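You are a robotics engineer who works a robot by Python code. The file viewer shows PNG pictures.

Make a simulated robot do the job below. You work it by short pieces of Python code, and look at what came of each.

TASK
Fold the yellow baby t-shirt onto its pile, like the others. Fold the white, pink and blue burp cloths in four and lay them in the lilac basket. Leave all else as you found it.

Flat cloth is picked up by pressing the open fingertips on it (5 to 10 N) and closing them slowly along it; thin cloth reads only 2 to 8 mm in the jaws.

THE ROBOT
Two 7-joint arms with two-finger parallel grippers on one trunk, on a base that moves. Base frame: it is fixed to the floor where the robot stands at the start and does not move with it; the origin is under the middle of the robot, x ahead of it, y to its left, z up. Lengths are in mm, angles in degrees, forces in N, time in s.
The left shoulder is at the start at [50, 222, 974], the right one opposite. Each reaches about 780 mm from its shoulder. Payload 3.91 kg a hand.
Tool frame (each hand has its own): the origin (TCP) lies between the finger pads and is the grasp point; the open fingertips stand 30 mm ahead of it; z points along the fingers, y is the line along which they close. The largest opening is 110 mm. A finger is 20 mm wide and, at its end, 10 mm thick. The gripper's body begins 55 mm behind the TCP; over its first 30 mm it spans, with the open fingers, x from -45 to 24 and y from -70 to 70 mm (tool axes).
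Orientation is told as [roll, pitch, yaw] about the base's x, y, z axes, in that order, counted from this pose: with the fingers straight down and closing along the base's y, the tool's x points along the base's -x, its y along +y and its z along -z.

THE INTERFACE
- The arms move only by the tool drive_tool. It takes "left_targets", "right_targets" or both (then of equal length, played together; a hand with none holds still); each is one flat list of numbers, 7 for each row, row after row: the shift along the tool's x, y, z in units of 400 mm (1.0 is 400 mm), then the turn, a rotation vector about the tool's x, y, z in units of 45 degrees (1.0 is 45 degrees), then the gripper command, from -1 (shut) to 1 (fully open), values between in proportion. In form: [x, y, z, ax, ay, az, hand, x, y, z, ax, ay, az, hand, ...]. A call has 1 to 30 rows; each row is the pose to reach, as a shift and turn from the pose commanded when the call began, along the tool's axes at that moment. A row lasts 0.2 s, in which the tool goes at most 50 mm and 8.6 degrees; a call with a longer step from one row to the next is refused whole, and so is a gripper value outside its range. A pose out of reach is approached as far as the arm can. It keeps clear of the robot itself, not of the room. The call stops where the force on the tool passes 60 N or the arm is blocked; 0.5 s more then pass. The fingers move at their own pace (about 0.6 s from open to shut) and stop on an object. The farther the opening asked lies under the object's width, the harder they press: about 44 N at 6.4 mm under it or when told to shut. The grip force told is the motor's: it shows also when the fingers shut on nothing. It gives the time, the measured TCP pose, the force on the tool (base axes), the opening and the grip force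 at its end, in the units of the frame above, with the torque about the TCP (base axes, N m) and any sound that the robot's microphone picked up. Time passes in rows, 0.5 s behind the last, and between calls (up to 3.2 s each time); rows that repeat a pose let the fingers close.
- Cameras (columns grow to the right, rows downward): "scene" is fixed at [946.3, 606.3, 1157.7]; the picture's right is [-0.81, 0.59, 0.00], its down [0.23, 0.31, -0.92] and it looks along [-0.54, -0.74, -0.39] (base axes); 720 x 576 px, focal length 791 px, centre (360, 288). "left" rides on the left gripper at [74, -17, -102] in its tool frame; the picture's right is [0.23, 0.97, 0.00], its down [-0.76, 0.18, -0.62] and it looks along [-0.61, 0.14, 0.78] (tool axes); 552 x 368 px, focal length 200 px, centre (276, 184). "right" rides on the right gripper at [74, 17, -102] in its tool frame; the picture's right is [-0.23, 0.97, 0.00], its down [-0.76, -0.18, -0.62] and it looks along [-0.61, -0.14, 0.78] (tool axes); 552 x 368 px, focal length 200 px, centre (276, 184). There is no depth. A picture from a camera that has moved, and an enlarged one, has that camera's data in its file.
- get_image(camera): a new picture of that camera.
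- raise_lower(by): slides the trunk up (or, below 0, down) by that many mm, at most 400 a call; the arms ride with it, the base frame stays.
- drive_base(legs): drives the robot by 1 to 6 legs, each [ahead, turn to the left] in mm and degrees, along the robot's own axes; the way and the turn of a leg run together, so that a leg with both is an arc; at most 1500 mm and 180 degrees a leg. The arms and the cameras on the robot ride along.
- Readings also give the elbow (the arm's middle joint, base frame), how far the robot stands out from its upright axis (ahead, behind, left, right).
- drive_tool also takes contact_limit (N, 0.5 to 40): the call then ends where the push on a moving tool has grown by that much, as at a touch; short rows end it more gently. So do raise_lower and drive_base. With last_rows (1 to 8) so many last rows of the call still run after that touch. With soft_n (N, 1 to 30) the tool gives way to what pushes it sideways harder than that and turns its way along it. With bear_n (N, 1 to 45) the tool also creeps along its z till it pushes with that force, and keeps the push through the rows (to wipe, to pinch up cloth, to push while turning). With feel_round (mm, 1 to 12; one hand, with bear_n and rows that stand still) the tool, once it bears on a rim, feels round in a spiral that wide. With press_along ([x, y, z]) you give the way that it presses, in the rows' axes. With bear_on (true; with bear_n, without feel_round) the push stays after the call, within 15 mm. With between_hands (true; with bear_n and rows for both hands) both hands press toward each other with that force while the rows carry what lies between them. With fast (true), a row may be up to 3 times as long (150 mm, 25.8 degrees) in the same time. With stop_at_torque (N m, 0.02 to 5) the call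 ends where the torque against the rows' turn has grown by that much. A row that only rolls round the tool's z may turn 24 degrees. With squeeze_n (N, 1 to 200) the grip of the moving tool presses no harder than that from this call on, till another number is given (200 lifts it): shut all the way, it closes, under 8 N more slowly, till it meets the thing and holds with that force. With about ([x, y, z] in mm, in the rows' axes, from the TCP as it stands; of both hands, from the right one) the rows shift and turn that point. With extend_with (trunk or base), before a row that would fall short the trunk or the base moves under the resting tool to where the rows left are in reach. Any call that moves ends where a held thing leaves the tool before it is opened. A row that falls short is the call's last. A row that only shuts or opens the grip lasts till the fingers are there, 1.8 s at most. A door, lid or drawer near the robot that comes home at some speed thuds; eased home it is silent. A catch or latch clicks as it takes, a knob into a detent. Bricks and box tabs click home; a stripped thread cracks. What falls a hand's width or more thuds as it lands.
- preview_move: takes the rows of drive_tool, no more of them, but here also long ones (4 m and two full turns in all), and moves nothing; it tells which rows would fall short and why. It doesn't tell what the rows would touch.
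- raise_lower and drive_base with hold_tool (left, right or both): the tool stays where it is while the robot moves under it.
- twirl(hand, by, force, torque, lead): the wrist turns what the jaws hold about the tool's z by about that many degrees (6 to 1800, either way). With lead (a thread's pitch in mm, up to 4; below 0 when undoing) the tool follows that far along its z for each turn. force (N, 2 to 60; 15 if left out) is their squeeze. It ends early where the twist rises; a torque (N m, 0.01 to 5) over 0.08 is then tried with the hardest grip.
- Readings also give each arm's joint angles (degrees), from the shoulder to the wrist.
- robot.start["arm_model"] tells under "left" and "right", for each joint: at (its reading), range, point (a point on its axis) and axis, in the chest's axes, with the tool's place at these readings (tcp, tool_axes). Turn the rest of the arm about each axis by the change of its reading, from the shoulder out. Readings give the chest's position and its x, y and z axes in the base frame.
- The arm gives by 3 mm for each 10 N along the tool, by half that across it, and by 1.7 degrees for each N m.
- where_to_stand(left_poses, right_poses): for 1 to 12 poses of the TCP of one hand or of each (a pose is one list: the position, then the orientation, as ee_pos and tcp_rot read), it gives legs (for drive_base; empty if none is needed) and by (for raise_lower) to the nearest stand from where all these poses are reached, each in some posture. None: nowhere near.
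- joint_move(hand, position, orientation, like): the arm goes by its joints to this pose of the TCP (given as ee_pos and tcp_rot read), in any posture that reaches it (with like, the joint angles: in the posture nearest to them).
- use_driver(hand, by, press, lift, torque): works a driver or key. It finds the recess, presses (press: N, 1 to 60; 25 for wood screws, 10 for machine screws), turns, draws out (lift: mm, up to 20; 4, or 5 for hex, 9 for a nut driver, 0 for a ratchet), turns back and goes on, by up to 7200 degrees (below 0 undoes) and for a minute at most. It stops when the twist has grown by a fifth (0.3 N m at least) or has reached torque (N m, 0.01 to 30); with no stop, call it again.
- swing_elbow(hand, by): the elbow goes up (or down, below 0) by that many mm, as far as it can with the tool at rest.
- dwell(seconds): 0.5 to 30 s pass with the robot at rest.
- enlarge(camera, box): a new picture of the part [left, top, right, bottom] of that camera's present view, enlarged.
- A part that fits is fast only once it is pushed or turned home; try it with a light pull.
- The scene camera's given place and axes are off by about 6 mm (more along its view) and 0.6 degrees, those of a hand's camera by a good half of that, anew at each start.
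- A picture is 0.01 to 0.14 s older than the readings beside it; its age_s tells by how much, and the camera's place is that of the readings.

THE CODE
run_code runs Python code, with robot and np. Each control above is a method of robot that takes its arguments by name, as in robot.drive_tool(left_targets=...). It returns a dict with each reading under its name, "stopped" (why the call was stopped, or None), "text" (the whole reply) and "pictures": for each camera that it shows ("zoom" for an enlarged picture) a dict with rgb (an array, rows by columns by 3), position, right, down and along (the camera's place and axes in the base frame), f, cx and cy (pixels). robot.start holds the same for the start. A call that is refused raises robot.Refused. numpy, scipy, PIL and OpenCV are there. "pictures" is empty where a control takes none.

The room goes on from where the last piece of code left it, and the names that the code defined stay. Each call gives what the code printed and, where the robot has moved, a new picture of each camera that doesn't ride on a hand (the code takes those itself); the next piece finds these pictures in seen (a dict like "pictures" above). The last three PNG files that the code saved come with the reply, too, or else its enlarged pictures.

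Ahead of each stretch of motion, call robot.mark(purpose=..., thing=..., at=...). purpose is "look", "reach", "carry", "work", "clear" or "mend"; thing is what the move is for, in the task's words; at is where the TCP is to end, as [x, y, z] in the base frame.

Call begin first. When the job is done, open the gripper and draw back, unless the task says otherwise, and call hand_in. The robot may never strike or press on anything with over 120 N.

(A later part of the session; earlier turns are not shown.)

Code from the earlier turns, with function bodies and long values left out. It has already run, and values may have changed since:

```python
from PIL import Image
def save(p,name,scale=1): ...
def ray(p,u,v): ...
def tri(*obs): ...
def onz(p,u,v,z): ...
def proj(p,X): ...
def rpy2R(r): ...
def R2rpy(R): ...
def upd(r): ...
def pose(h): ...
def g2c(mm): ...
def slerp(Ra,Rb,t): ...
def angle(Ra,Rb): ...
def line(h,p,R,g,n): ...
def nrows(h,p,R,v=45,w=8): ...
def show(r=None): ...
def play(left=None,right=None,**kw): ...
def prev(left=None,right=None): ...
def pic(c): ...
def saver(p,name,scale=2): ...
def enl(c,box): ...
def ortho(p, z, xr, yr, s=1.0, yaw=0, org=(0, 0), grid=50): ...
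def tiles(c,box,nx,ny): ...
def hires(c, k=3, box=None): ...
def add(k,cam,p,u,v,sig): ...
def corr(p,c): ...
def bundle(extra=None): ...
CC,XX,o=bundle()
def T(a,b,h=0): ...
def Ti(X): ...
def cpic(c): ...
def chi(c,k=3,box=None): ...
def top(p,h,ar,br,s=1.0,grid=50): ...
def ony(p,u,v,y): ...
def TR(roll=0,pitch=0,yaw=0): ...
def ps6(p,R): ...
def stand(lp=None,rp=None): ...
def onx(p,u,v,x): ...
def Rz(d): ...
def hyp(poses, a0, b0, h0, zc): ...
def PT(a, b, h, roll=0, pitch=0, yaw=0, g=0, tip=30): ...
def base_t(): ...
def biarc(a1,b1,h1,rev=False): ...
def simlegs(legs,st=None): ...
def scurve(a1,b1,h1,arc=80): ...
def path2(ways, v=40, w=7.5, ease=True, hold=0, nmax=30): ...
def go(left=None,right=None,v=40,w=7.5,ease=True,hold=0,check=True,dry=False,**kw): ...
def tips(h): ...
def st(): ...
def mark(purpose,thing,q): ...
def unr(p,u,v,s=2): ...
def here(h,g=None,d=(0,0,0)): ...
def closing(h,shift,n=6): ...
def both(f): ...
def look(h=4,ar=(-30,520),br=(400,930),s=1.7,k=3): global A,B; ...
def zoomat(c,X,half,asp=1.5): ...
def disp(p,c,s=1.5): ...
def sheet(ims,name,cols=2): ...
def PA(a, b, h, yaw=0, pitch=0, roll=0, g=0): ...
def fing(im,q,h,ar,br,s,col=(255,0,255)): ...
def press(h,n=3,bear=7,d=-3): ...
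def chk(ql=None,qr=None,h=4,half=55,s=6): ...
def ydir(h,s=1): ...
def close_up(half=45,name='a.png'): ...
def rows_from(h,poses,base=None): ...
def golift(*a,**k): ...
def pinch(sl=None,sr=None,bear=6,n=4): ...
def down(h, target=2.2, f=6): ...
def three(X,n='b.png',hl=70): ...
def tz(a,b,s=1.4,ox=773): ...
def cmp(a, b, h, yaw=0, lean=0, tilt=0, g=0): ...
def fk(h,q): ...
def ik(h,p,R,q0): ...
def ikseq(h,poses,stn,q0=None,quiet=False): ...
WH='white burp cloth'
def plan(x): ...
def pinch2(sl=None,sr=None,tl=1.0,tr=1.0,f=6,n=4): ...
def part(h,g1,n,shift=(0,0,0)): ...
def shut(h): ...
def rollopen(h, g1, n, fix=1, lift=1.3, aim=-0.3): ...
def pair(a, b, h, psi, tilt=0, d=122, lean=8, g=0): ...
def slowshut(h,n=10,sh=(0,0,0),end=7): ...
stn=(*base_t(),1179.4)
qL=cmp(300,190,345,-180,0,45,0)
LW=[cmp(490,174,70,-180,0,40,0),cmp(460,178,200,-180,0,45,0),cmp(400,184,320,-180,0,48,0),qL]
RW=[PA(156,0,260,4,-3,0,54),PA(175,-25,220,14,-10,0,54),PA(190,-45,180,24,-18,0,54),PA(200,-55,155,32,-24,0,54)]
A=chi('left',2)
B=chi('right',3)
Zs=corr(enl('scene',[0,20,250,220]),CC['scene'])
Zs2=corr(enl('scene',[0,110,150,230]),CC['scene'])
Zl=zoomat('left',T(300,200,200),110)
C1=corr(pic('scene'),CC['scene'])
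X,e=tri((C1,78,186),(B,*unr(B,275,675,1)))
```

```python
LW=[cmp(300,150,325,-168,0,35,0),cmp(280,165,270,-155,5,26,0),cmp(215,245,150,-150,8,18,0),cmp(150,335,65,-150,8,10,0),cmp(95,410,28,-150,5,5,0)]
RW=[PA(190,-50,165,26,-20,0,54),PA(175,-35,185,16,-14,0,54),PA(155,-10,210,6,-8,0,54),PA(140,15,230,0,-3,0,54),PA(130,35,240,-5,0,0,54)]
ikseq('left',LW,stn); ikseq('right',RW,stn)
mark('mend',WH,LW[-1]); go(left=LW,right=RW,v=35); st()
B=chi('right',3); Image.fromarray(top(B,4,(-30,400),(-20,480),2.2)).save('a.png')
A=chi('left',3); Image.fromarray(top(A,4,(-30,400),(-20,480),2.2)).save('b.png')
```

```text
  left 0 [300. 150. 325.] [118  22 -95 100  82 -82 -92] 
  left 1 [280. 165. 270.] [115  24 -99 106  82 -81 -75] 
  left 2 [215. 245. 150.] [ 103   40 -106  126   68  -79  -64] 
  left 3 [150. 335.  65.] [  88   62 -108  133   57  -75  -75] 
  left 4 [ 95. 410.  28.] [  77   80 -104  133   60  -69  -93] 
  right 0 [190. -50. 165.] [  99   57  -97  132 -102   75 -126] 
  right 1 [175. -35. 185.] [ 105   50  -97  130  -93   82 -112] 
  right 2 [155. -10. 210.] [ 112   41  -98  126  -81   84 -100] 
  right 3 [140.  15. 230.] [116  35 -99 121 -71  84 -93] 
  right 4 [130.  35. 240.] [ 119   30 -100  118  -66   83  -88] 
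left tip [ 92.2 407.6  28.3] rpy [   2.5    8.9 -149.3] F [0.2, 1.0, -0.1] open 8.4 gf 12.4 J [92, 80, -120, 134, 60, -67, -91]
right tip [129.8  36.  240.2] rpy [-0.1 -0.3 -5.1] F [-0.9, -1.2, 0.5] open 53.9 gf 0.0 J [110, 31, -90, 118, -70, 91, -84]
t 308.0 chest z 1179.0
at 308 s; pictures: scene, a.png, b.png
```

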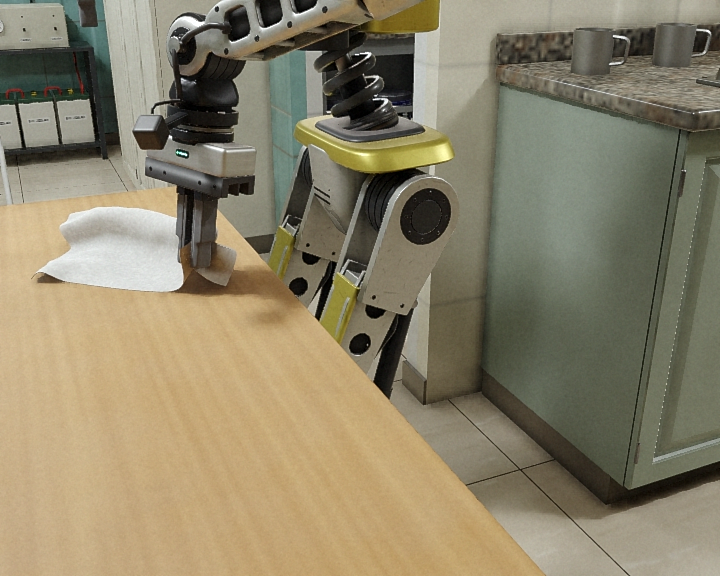

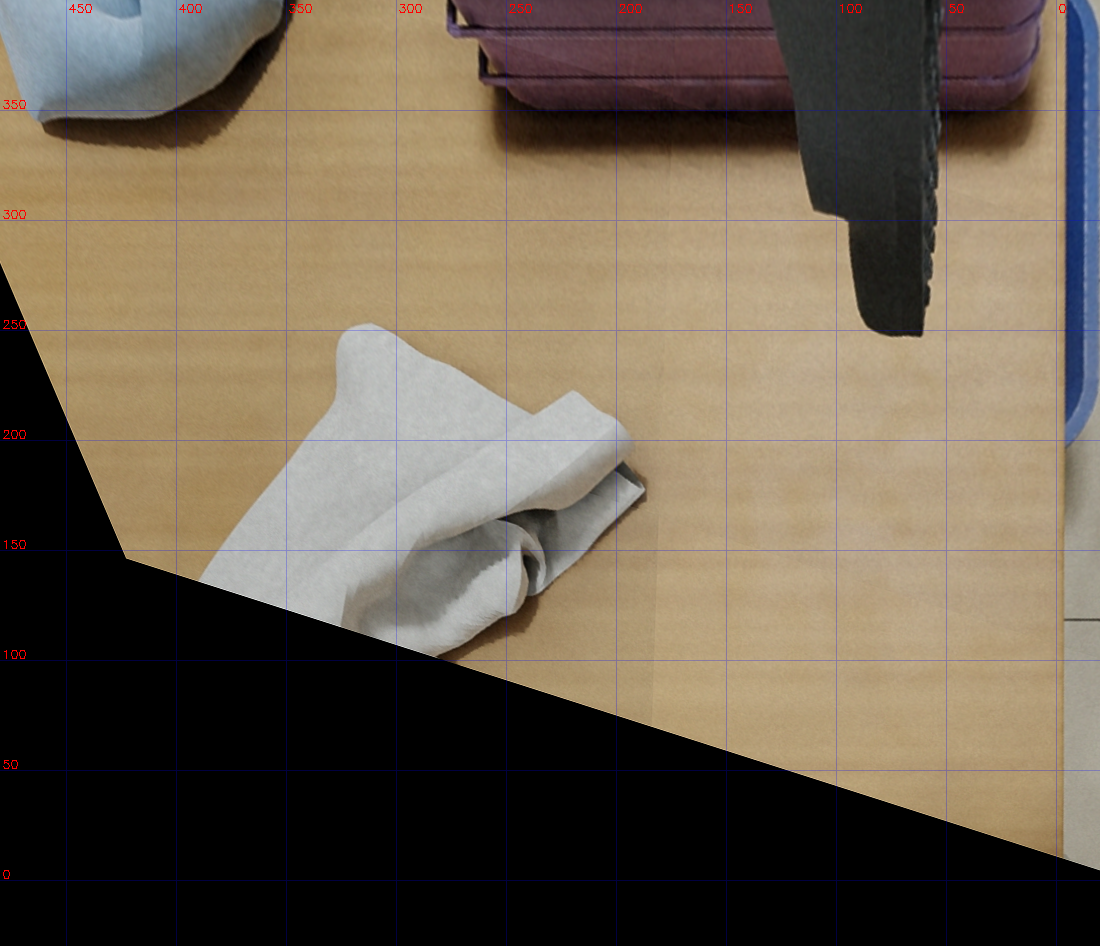

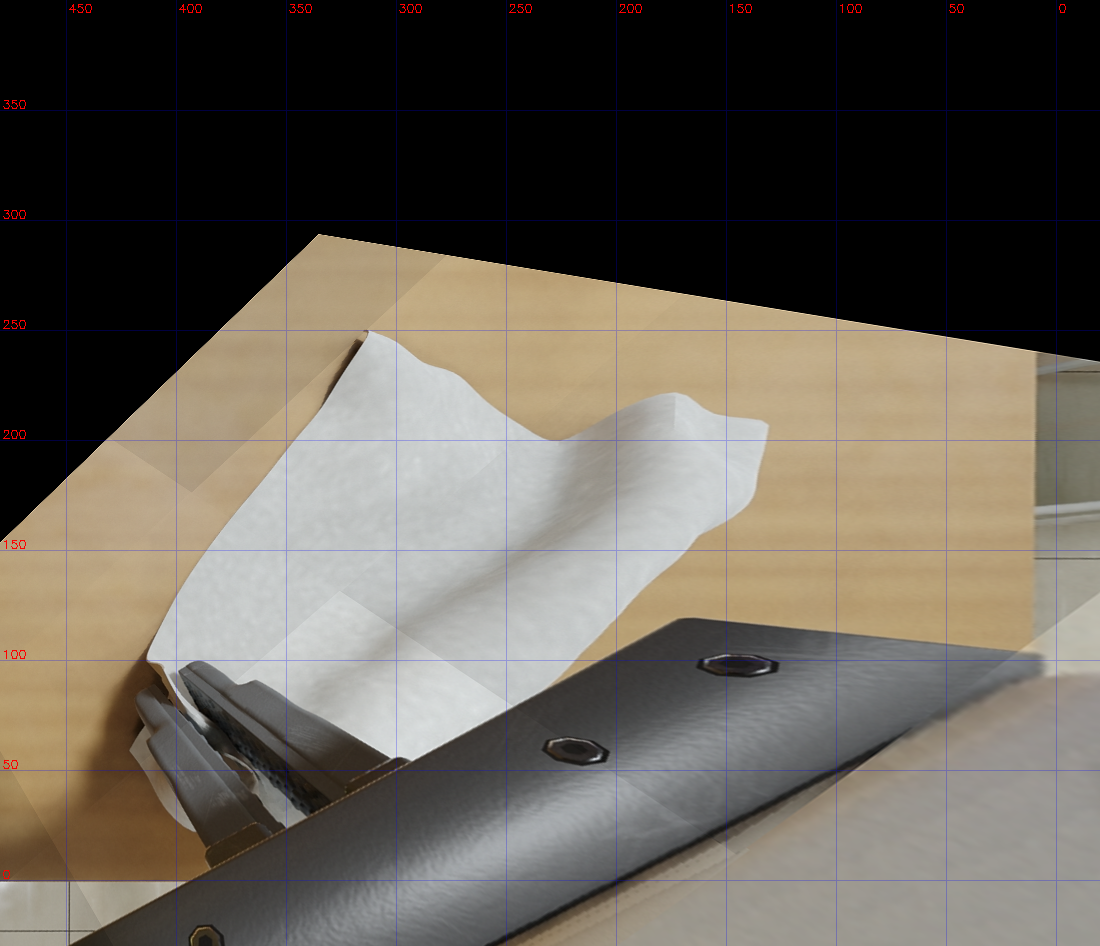

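```python
Zr=zoomat('right',T(180,240,15),75); Zs=zoomat('scene',T(160,320,15),110); Zl=zoomat('left',T(220,300,10),80)
Image.fromarray(disp(Zr,'right',2.4)).save('a.png'); Image.fromarray(disp(Zs,'scene',1.8)).save('b.png'); Image.fromarray(disp(Zl,'left',2)).save('c.png')
```

```text
at 308 s; pictures: a.png, b.png, c.png
```

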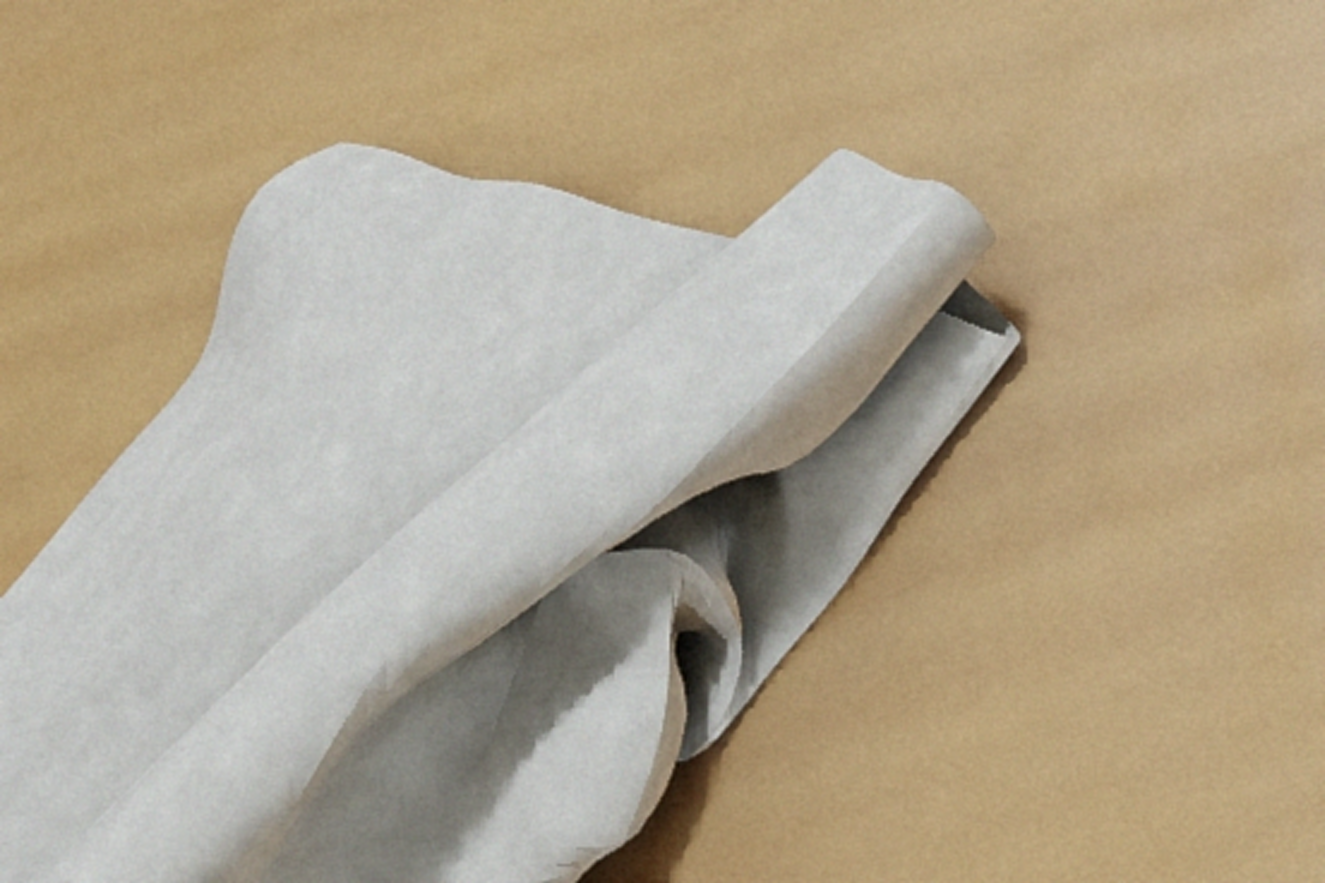

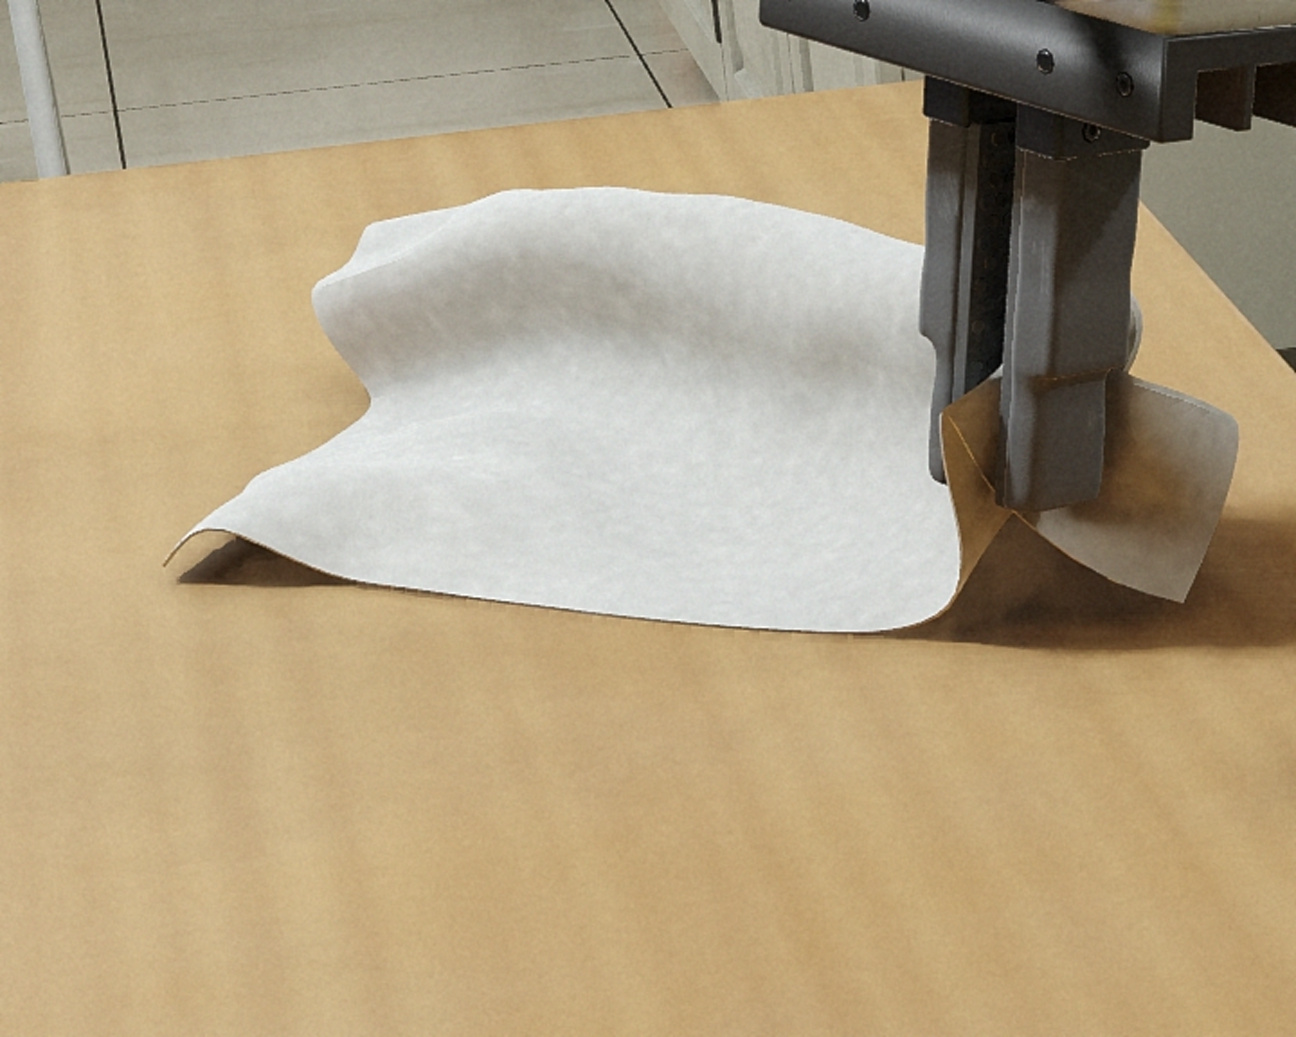

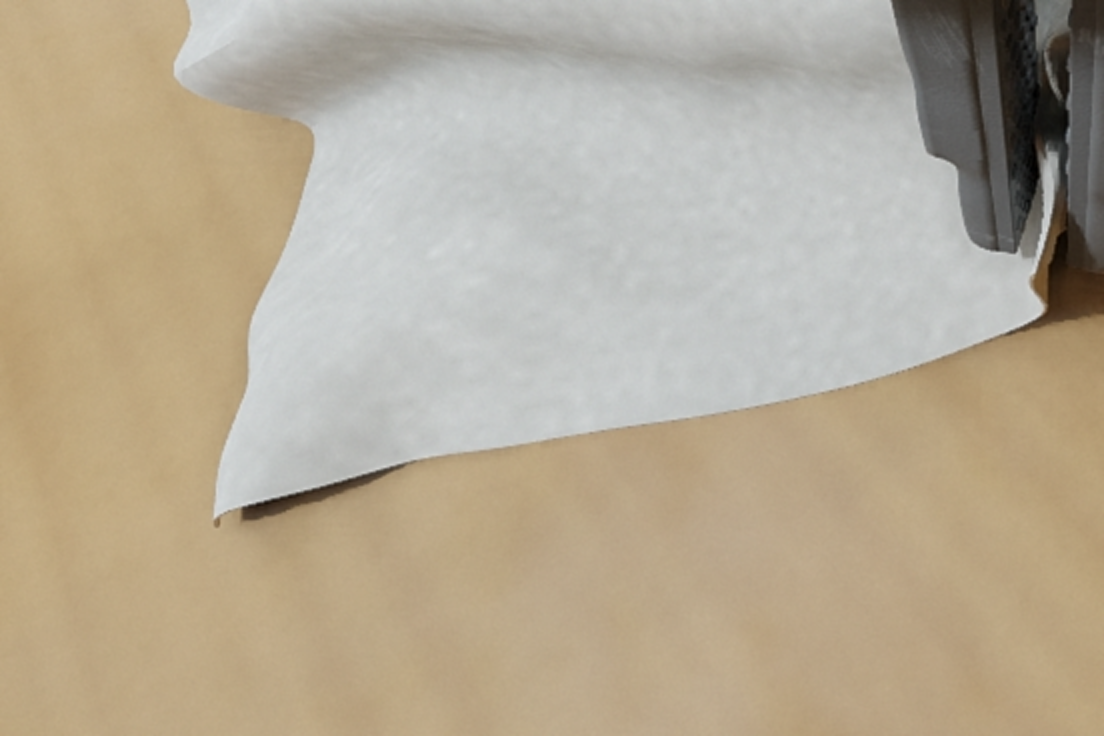

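```python
for ya in (-31,-45,-60):
    ikseq('right',[PA(180,160,140,ya/2,0,0,54),PA(216,282,30,ya,0,0,54),PA(216,282,2,ya,0,0,54)],stn)
print('lay poses')
qr=np.array([104,20,-99,80,-82,86,-50.]); ql=np.array([96,31,-89,68,92,-86,-25.])
for a,h,t in [(200,300,0),(70,280,-20),(70,250,-25),(150,150,0),(260,80,0),(110,5,0),(70,5,0)]:
    l,r_=pair(a,170,h,-90,t,270,10,0)
    print(a,h,t); ikseq('left',[l],stn,q0=np.array([96,31,-89,100,92,-86,-25.])); ikseq('right',[r_],stn,q0=np.array([110,31,-90,118,-70,91,0.]))
```

```text
right 0 [180. 160. 140.] [  99    6 -100   92  -81   81  -77] 
  right 1 [216. 282.  30.] [  74  -21  -90   47 -105   83  -77] MISS 3 1
  right 2 [216. 282.   2.] [  70  -21  -90   46 -109   81  -78] MISS 5 2
  right 0 [180. 160. 140.] [  99    6 -100   92  -81   80  -70] 
  right 1 [216. 282.  30.] [  74  -21  -90   47 -105   83  -63] MISS 3 1
  right 2 [216. 282.   2.] [  70  -21  -90   46 -109   81  -64] MISS 5 2
  right 0 [180. 160. 140.] [ 100    6 -100   92  -81   80  -62] 
  right 1 [216. 282.  30.] [  74  -21  -90   47 -105   83  -48] MISS 3 1
  right 2 [216. 282.   2.] [  70  -21  -90   46 -109   81  -49] MISS 5 2
lay poses
200 300 0
  left 0 [200. 305. 300.] [115  51 -93 101 116 -96 -40] 
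  right 0 [200.  35. 300.] [116  34 -92 102 -63  88 -18] 
70 280 -20
  left 0 [ 70. 305. 280.] [ 116   59  -95  118  132 -101  -28] 
  right 0 [ 70.  35. 280.] [112  38 -89 117 -47  87  -5] 
70 250 -25
  left 0 [ 70. 305. 250.] [ 111   59  -97  116  131 -100  -30] 
  right 0 [ 70.  35. 250.] [106  38 -91 116 -49  86  -7] 
150 150 0
  left 0 [150. 305. 150.] [ 93  62 -92 122  97 -82 -33] 
  right 0 [150.  35. 150.] [ 97  39 -96 121 -85  75  -5] 
260 80 0
  left 0 [260. 305.  80.] [ 83  46 -92  92  92 -76 -48] 
  right 0 [260.  35.  80.] [ 88  31 -99  94 -88  71 -25] 
110 5 0
  left 0 [110. 305.   5.] [ 72  63 -99 124  73 -65 -30] 
  right 0 [110.  35.   5.] [  76   37 -105  122 -113   67    2] 
70 5 0
  left 0 [ 70. 305.   5.] [  69   67 -100  132   68  -65  -25] 
  right 0 [70. 35.  5.] [  74   38 -106  130 -119   69   10] 
at 308 s; pictures: none, as the robot has not moved
```

```python
RW=[PA(160,110,180,-15,3,0,54),PA(205,225,90,-28,10,0,54),PA(222,275,50,-34,14,0,54)]
ikseq('right',RW+[PA(220,282,2,-34,14,0,54)],stn)
LW=[PA(110,420,18,-143,3,0,0),PA(122,424,8,-138,0,0,0),PA(126,421,2.2,-136,0,0,0)]
mark('mend',WH,LW[-1]); go(left=LW,v=14); st()
play(left=part('left',30,2)+[here('left',54,(0,0,0.2))]); st()
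Zs=zoomat('scene',T(150,400,10),110); Image.fromarray(disp(Zs,'scene',1.5)).save('b.png')
```

```text
right 0 [160. 110. 180.] [105  16 -98 103 -74  82 -78] 
  right 1 [205. 225.  90.] [ 89  -6 -99  66 -77  79 -79] 
  right 2 [222. 275.  50.] [ 79 -19 -95  39 -81  80 -86] 
  right 3 [220. 282.   2.] [ 71 -21 -90  35 -92  78 -88] MISS 4 1
left tip [126.9 420.8   2.8] rpy [   0.    -0.2 -136.3] F [0.6, 1.4, 0.1] open 8.4 gf 11.8 J [92, 70, -120, 117, 77, -64, -90]
right tip [129.7  35.8 240.2] rpy [-0.1 -0.4 -5.1] F [-0.2, -1.5, 0.6] open 53.9 gf 0.2 J [110, 31, -90, 118, -70, 91, -84]
t 309.4 chest z 1178.8
left tip [127.  421.    2.7] rpy [-1.000e-01  1.000e-01 -1.363e+02] F [1.3, 0.8, -0.6] open 54.2 gf 0.0 J [92, 70, -120, 117, 76, -64, -90]
right tip [129.9  35.9 240.1] rpy [-0.1 -0.3 -5.1] F [-0.3, -1.2, 0.6] open 53.9 gf 0.0 J [110, 31, -90, 118, -70, 91, -84]
t 310.3 chest z 1178.8
at 310 s; pictures: scene, b.png
```

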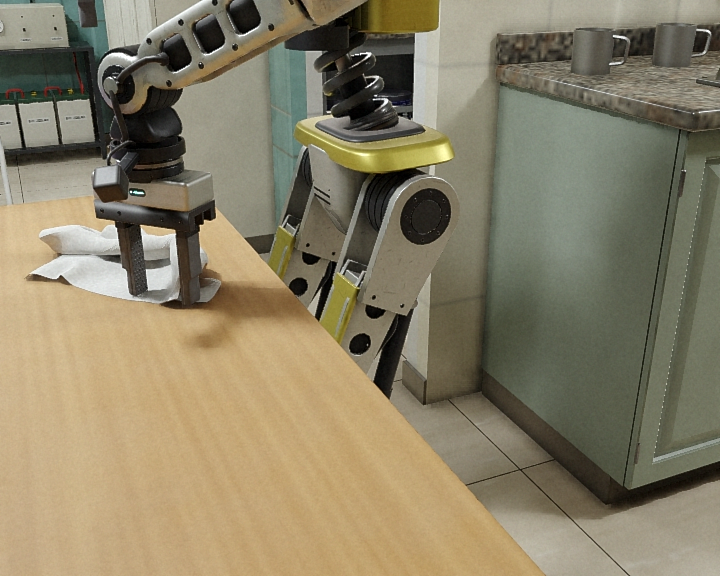

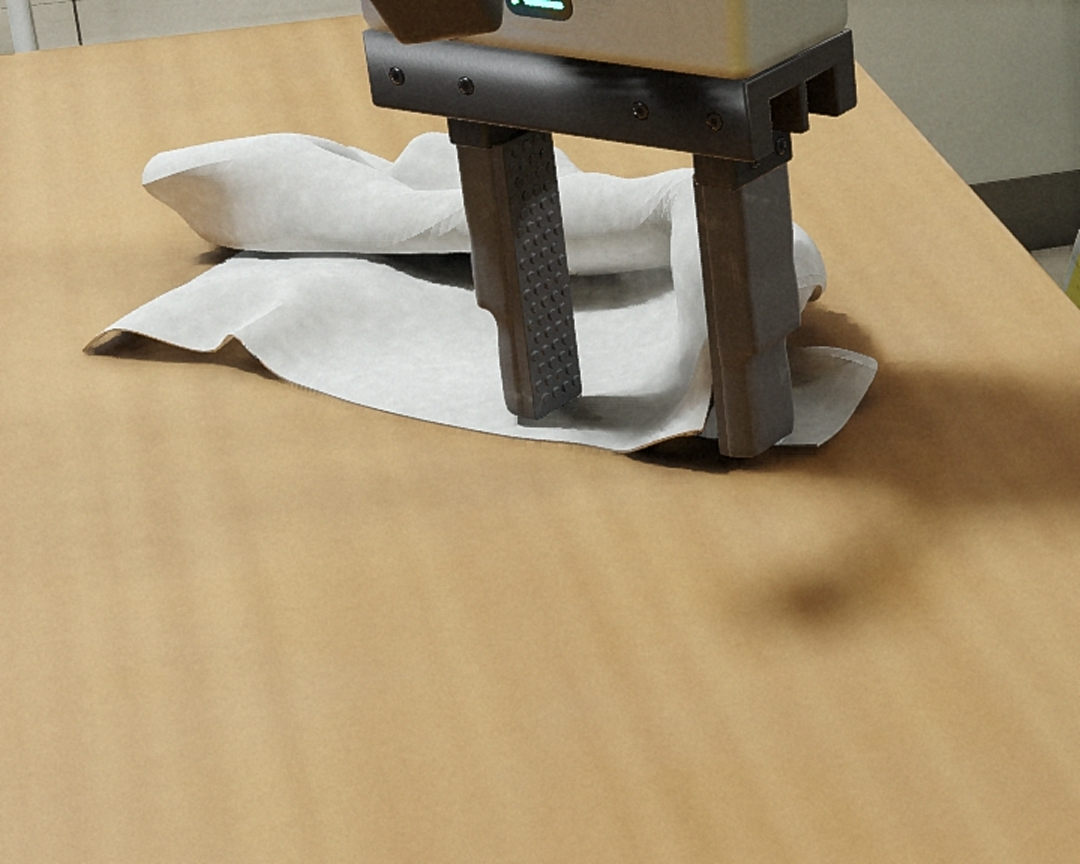

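```python
LW=[PA(126,421,40,-130,0,0,54),PA(118,420,62,-85,0,0,54),PA(112,418,65,-45,0,0,54)]
RW=[PA(150,85,200,-12,2,0,54),PA(190,190,125,-25,8,0,54),PA(215,250,70,-36,12,0,54)]
mark('reach',WH,RW[-1]); go(left=LW,right=RW); st()
look(4,(0,330),(130,520),2.7)
Zs=zoomat('scene',T(160,360,10),120); Image.fromarray(disp(Zs,'scene',1.5)).save('c.png')
```

```text
left tip [112.1 418.3  65. ] rpy [ -0.1  -0.1 -44.7] F [1.0, 0.6, -2.1] open 54.2 gf 0.1 J [93, 77, -110, 125, 81, -76, 1]
right tip [213.4 250.   69.3] rpy [  0.   12.3 -36. ] F [-1.1, -1.1, 1.0] open 53.9 gf 0.0 J [85, -11, -100, 56, -77, 77, -76]
t 314.0 chest z 1181.6
at 314 s; pictures: scene, a.png, b.png, c.png
```

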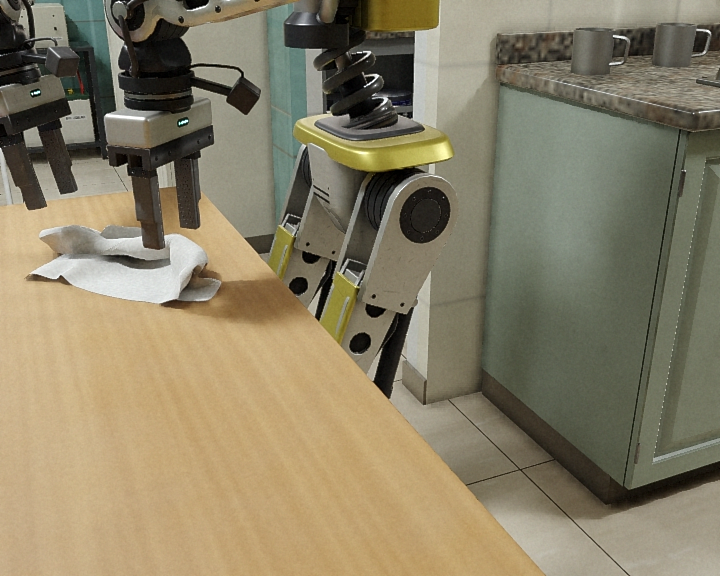

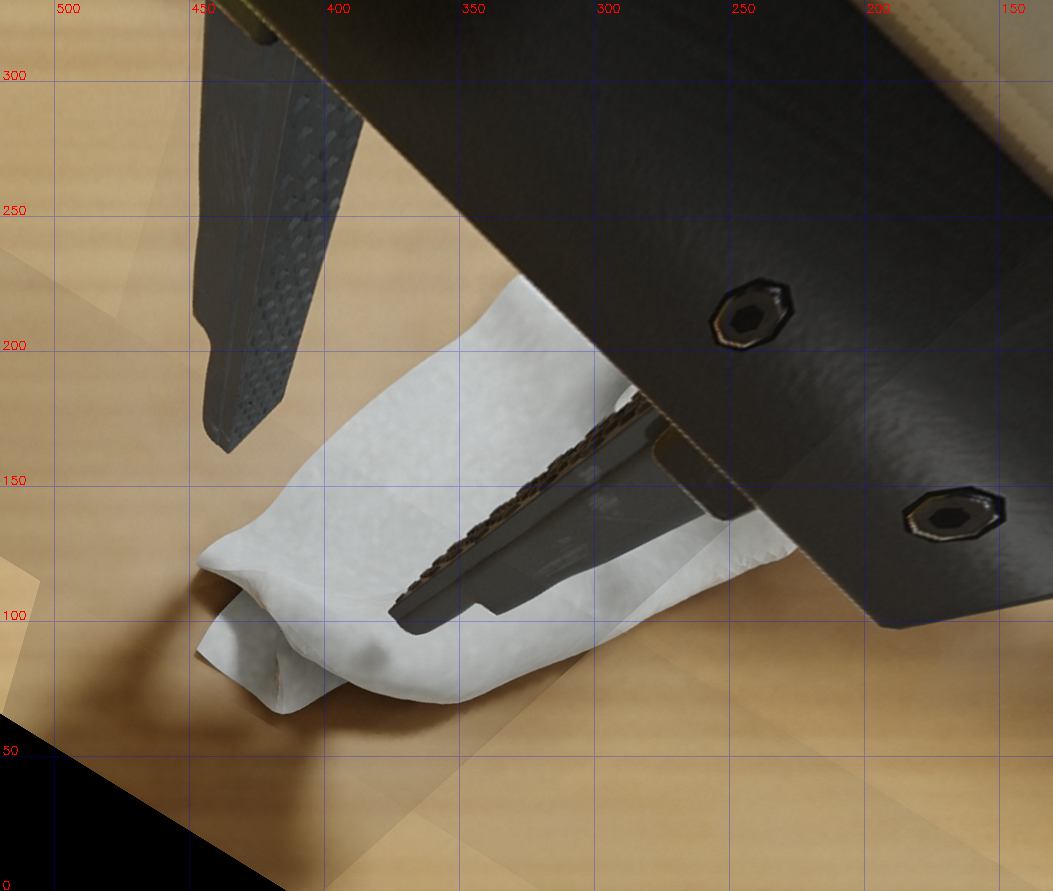

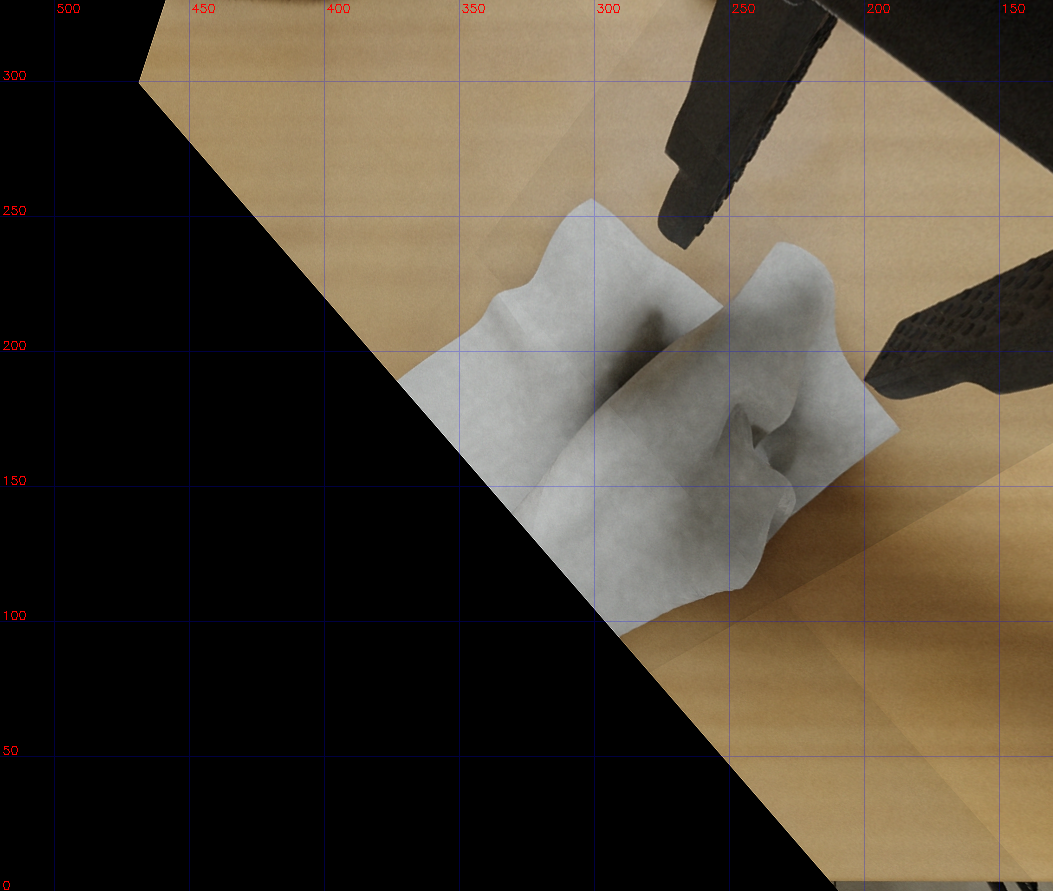

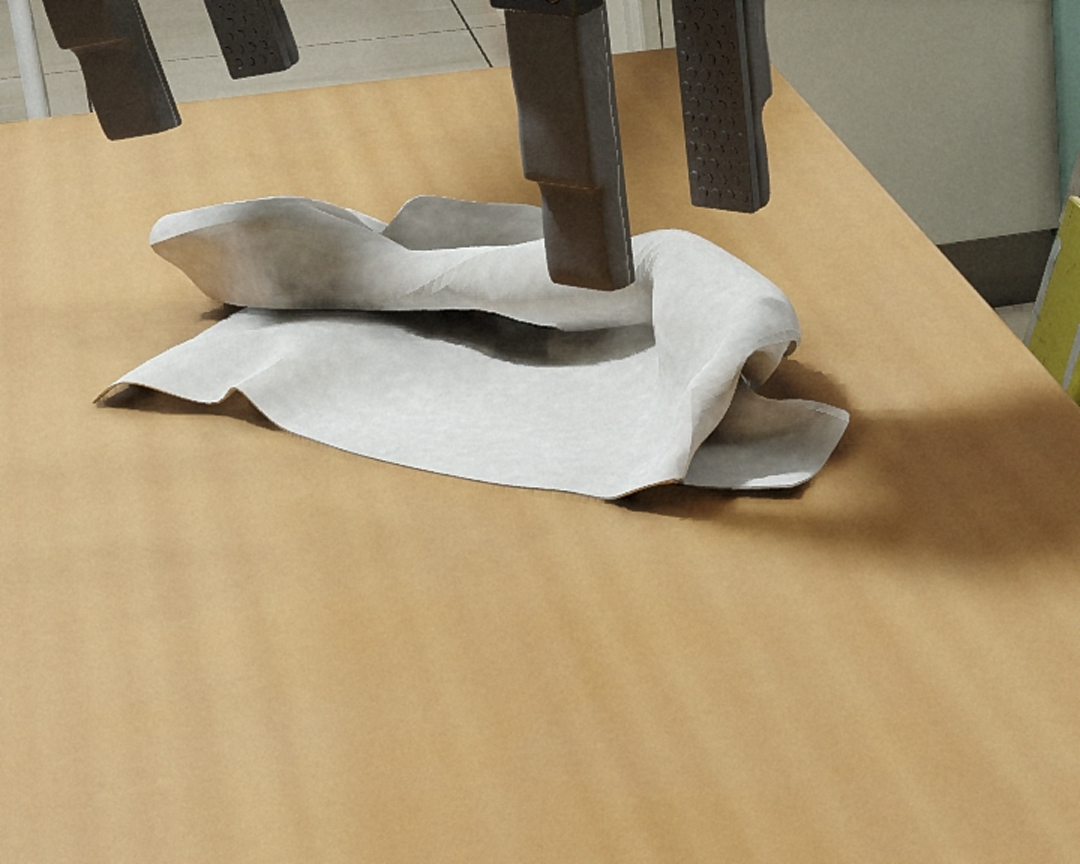

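```python
Z=zoomat('right',T(185,235,10),70)
Image.fromarray(disp(Z,'right',2.4)).save('a.png'); Image.fromarray(top(Z,3,(110,280),(160,340),5.5,10)).save('b.png')
```

```text
at 314 s; pictures: a.png, b.png
```

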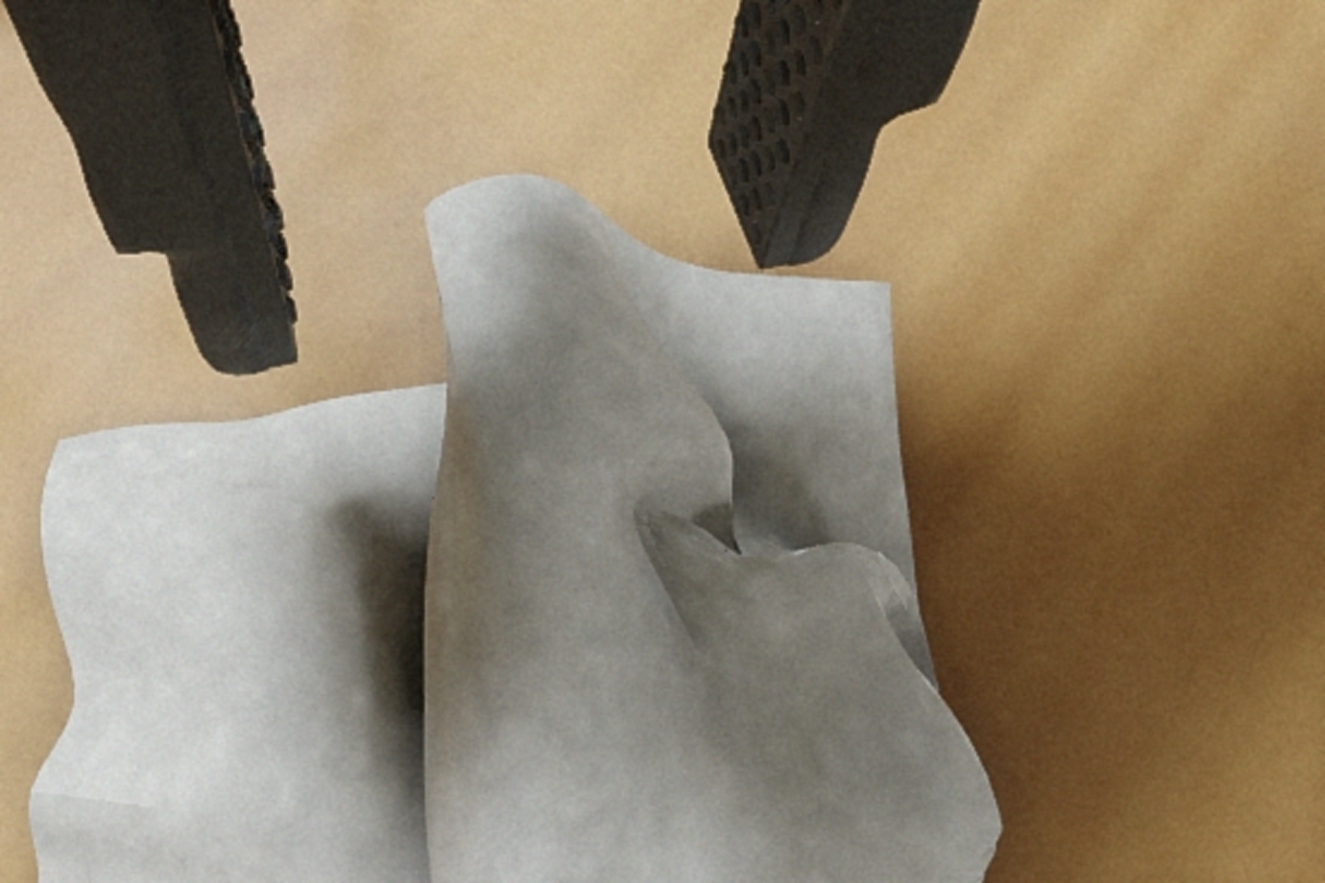

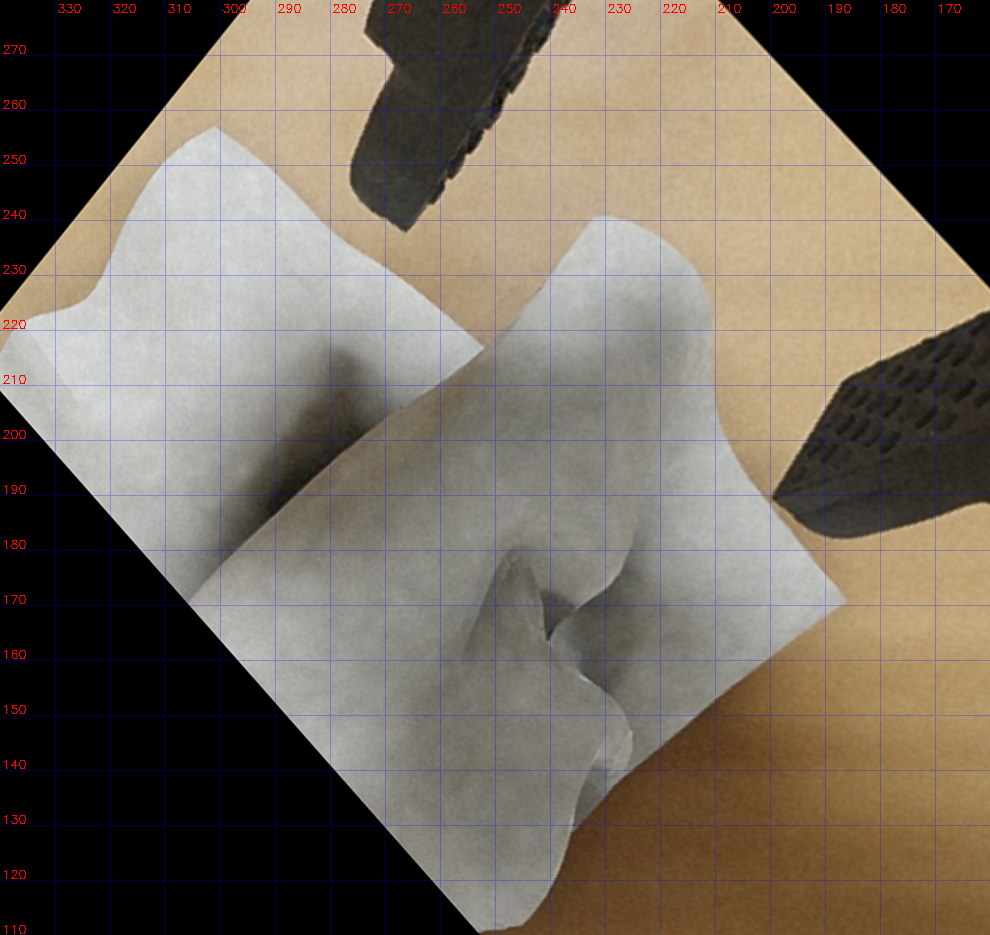

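```python
u=np.array([-0.63,0.78]); w=np.array([0.80,0.60]); Ka=np.array([171,186.])
def qRa(g,h,ro=0): c=Ka+(15+g/2)*u+16*w; return PA(c[0],c[1],h,-141,9,ro,g)
cL=np.array([257,301.])+41*np.array([-0.69,0.73])+19*np.array([-0.63,-0.77]); print(cL)
qLb=lambda h:PA(cL[0],cL[1],h,-137,-11,0,52)
LW=[PA(165,385,70,-88,-6,0,53),PA(208,335,55,-128,-11,0,52),qLb(26)]
RW=[PA(185,222,75,-85,10,0,42),PA(168,213,60,-132,9,0,30),qRa(30,34)]
ikseq('left',LW+[qLb(2)],stn); ikseq('right',RW+[qRa(48,2)],stn)
mark('reach',WH,qLb(2)); go(left=LW,right=RW); st()
chk(qLb(2),qRa(30,2),3)
Zs=zoomat('scene',T(190,280,40),130); Image.fromarray(disp(Zs,'scene',1.3)).save('c.png')
```

```text
[216.74 316.3 ]
  left 0 [165. 385.  70.] [  88   68 -102  114   88  -74  -45] 
  left 1 [208. 335.  55.] [ 83  52 -98  98  95 -77 -87] 
  left 2 [217. 316.  26.] [ 79  46 -97  93  93 -76 -95] 
  left 3 [217. 316.   2.] [ 76  45 -96  91  91 -75 -96] 
  right 0 [185. 222.  75.] [ 87   1 -99  84 -90  70  -9] 
  right 1 [168. 213.  60.] [  85    0 -100   91 -103   74   48] 
  right 2 [165. 219.  34.] [  80   -2 -101   89 -107   75   58] 
  right 3 [159. 226.   2.] [  75   -3 -102   86 -112   74   58] 
left tip [216.3 315.9  26.1] rpy [   0.2  -10.9 -137.2] F [0.2, 1.1, -0.3] open 51.5 gf 0.1 J [89, 45, -110, 94, 99, -69, -95]
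right tip [165.2 219.4  34.1] rpy [   0.2    8.9 -141. ] F [-0.7, -0.4, 0.6] open 29.8 gf 0.1 J [94, -6, -114, 89, -94, 61, 61]
t 318.0 chest z 1179.0
at 318 s; pictures: scene, a.png, c.png
```

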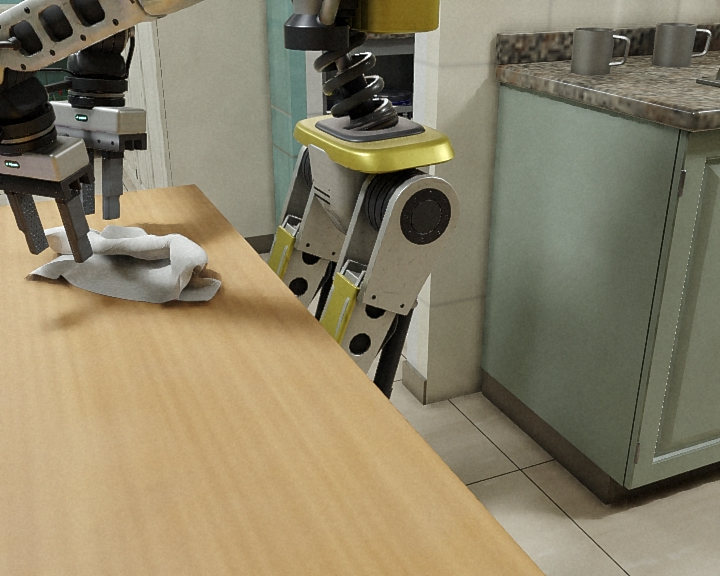

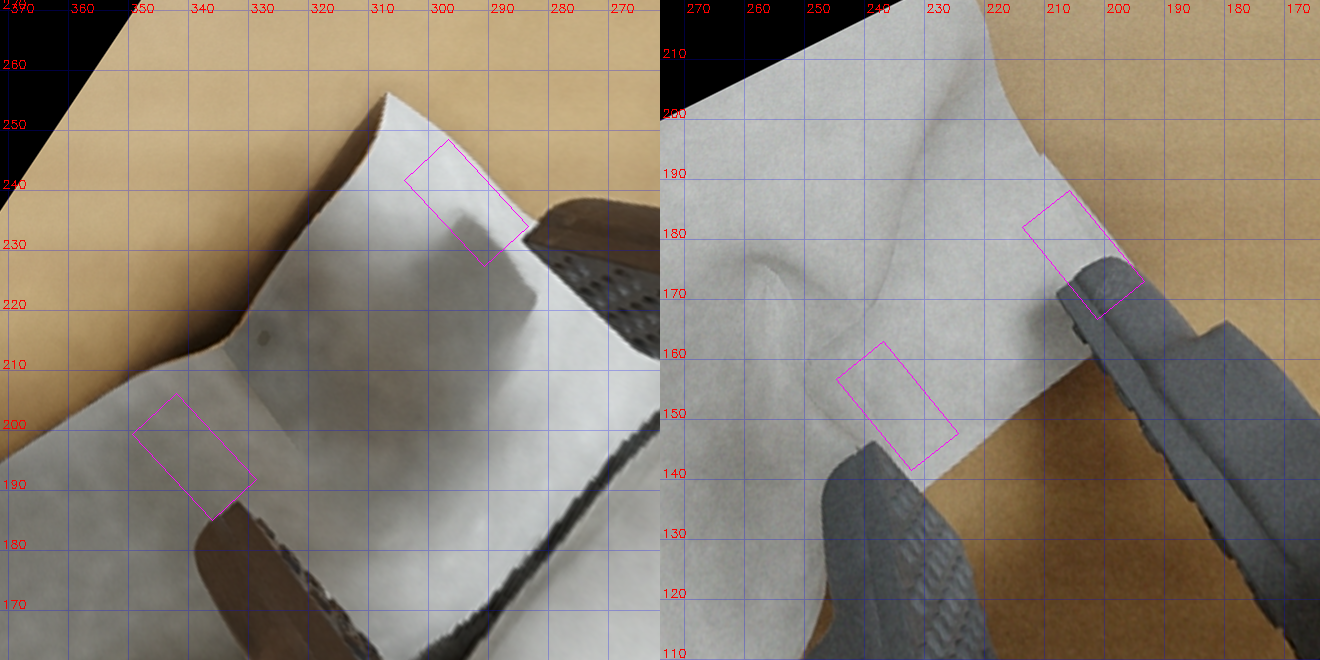

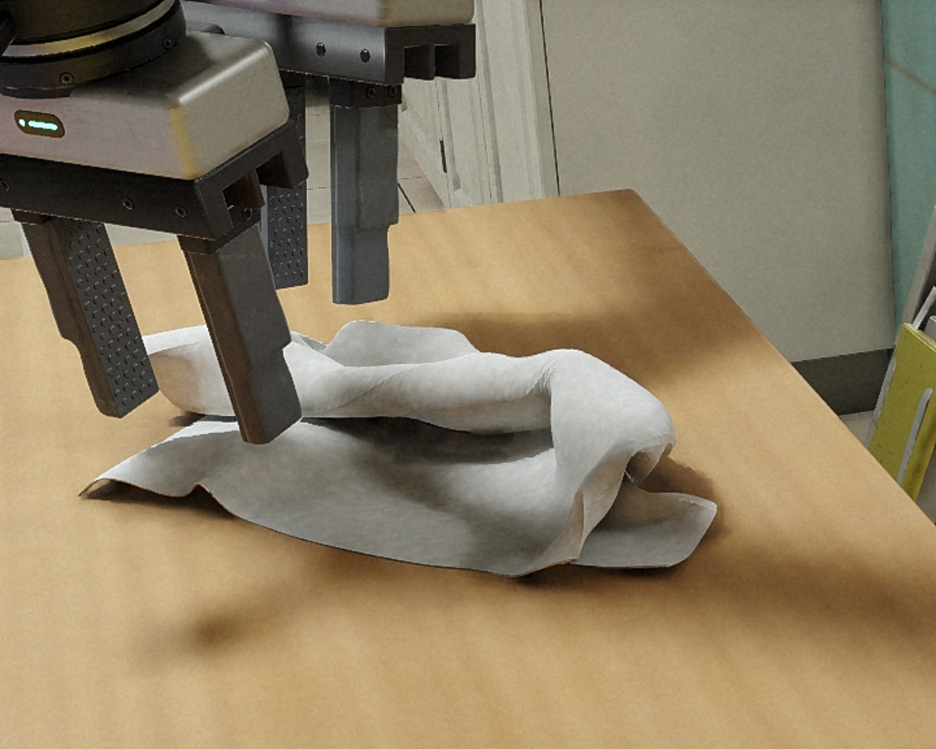

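```python
cL=cL+5*np.array([-0.69,0.73])+2*np.array([0.63,0.77])
def qRa(g,h,ro=0,s0=17): c=Ka+(s0+g/2)*u+16*w; return PA(c[0],c[1],h,-141,9,ro,g)
play(left=[qLb(16),qLb(9),qLb(6),qLb(5),qLb(4),qLb(2),qLb(0.8)],right=[qRa(30,20,0,15),qRa(30,9,0,15),qRa(30,5.5,0,16),qRa(38,5,0,17),qRa(46,4.5,0,19),qRa(46,2,0,19),qRa(46,0.5,0,19)]); st()
close_up(50)
```

```text
left tip [213.9 321.4   3.1] rpy [-1.000e-01 -1.100e+01 -1.371e+02] F [-1.5, 1.2, 5.1] open 51.1 gf 0.1 J [86, 45, -111, 92, 98, -67, -97]
right tip [157.3 228.5   2.8] rpy [-1.00e-01  9.20e+00 -1.41e+02] F [2.1, -2.0, 6.0] open 45.9 gf 0.0 J [90, -9, -117, 86, -97, 59, 63]
t 319.6 chest z 1179.2
at 320 s; pictures: scene, a.png
```

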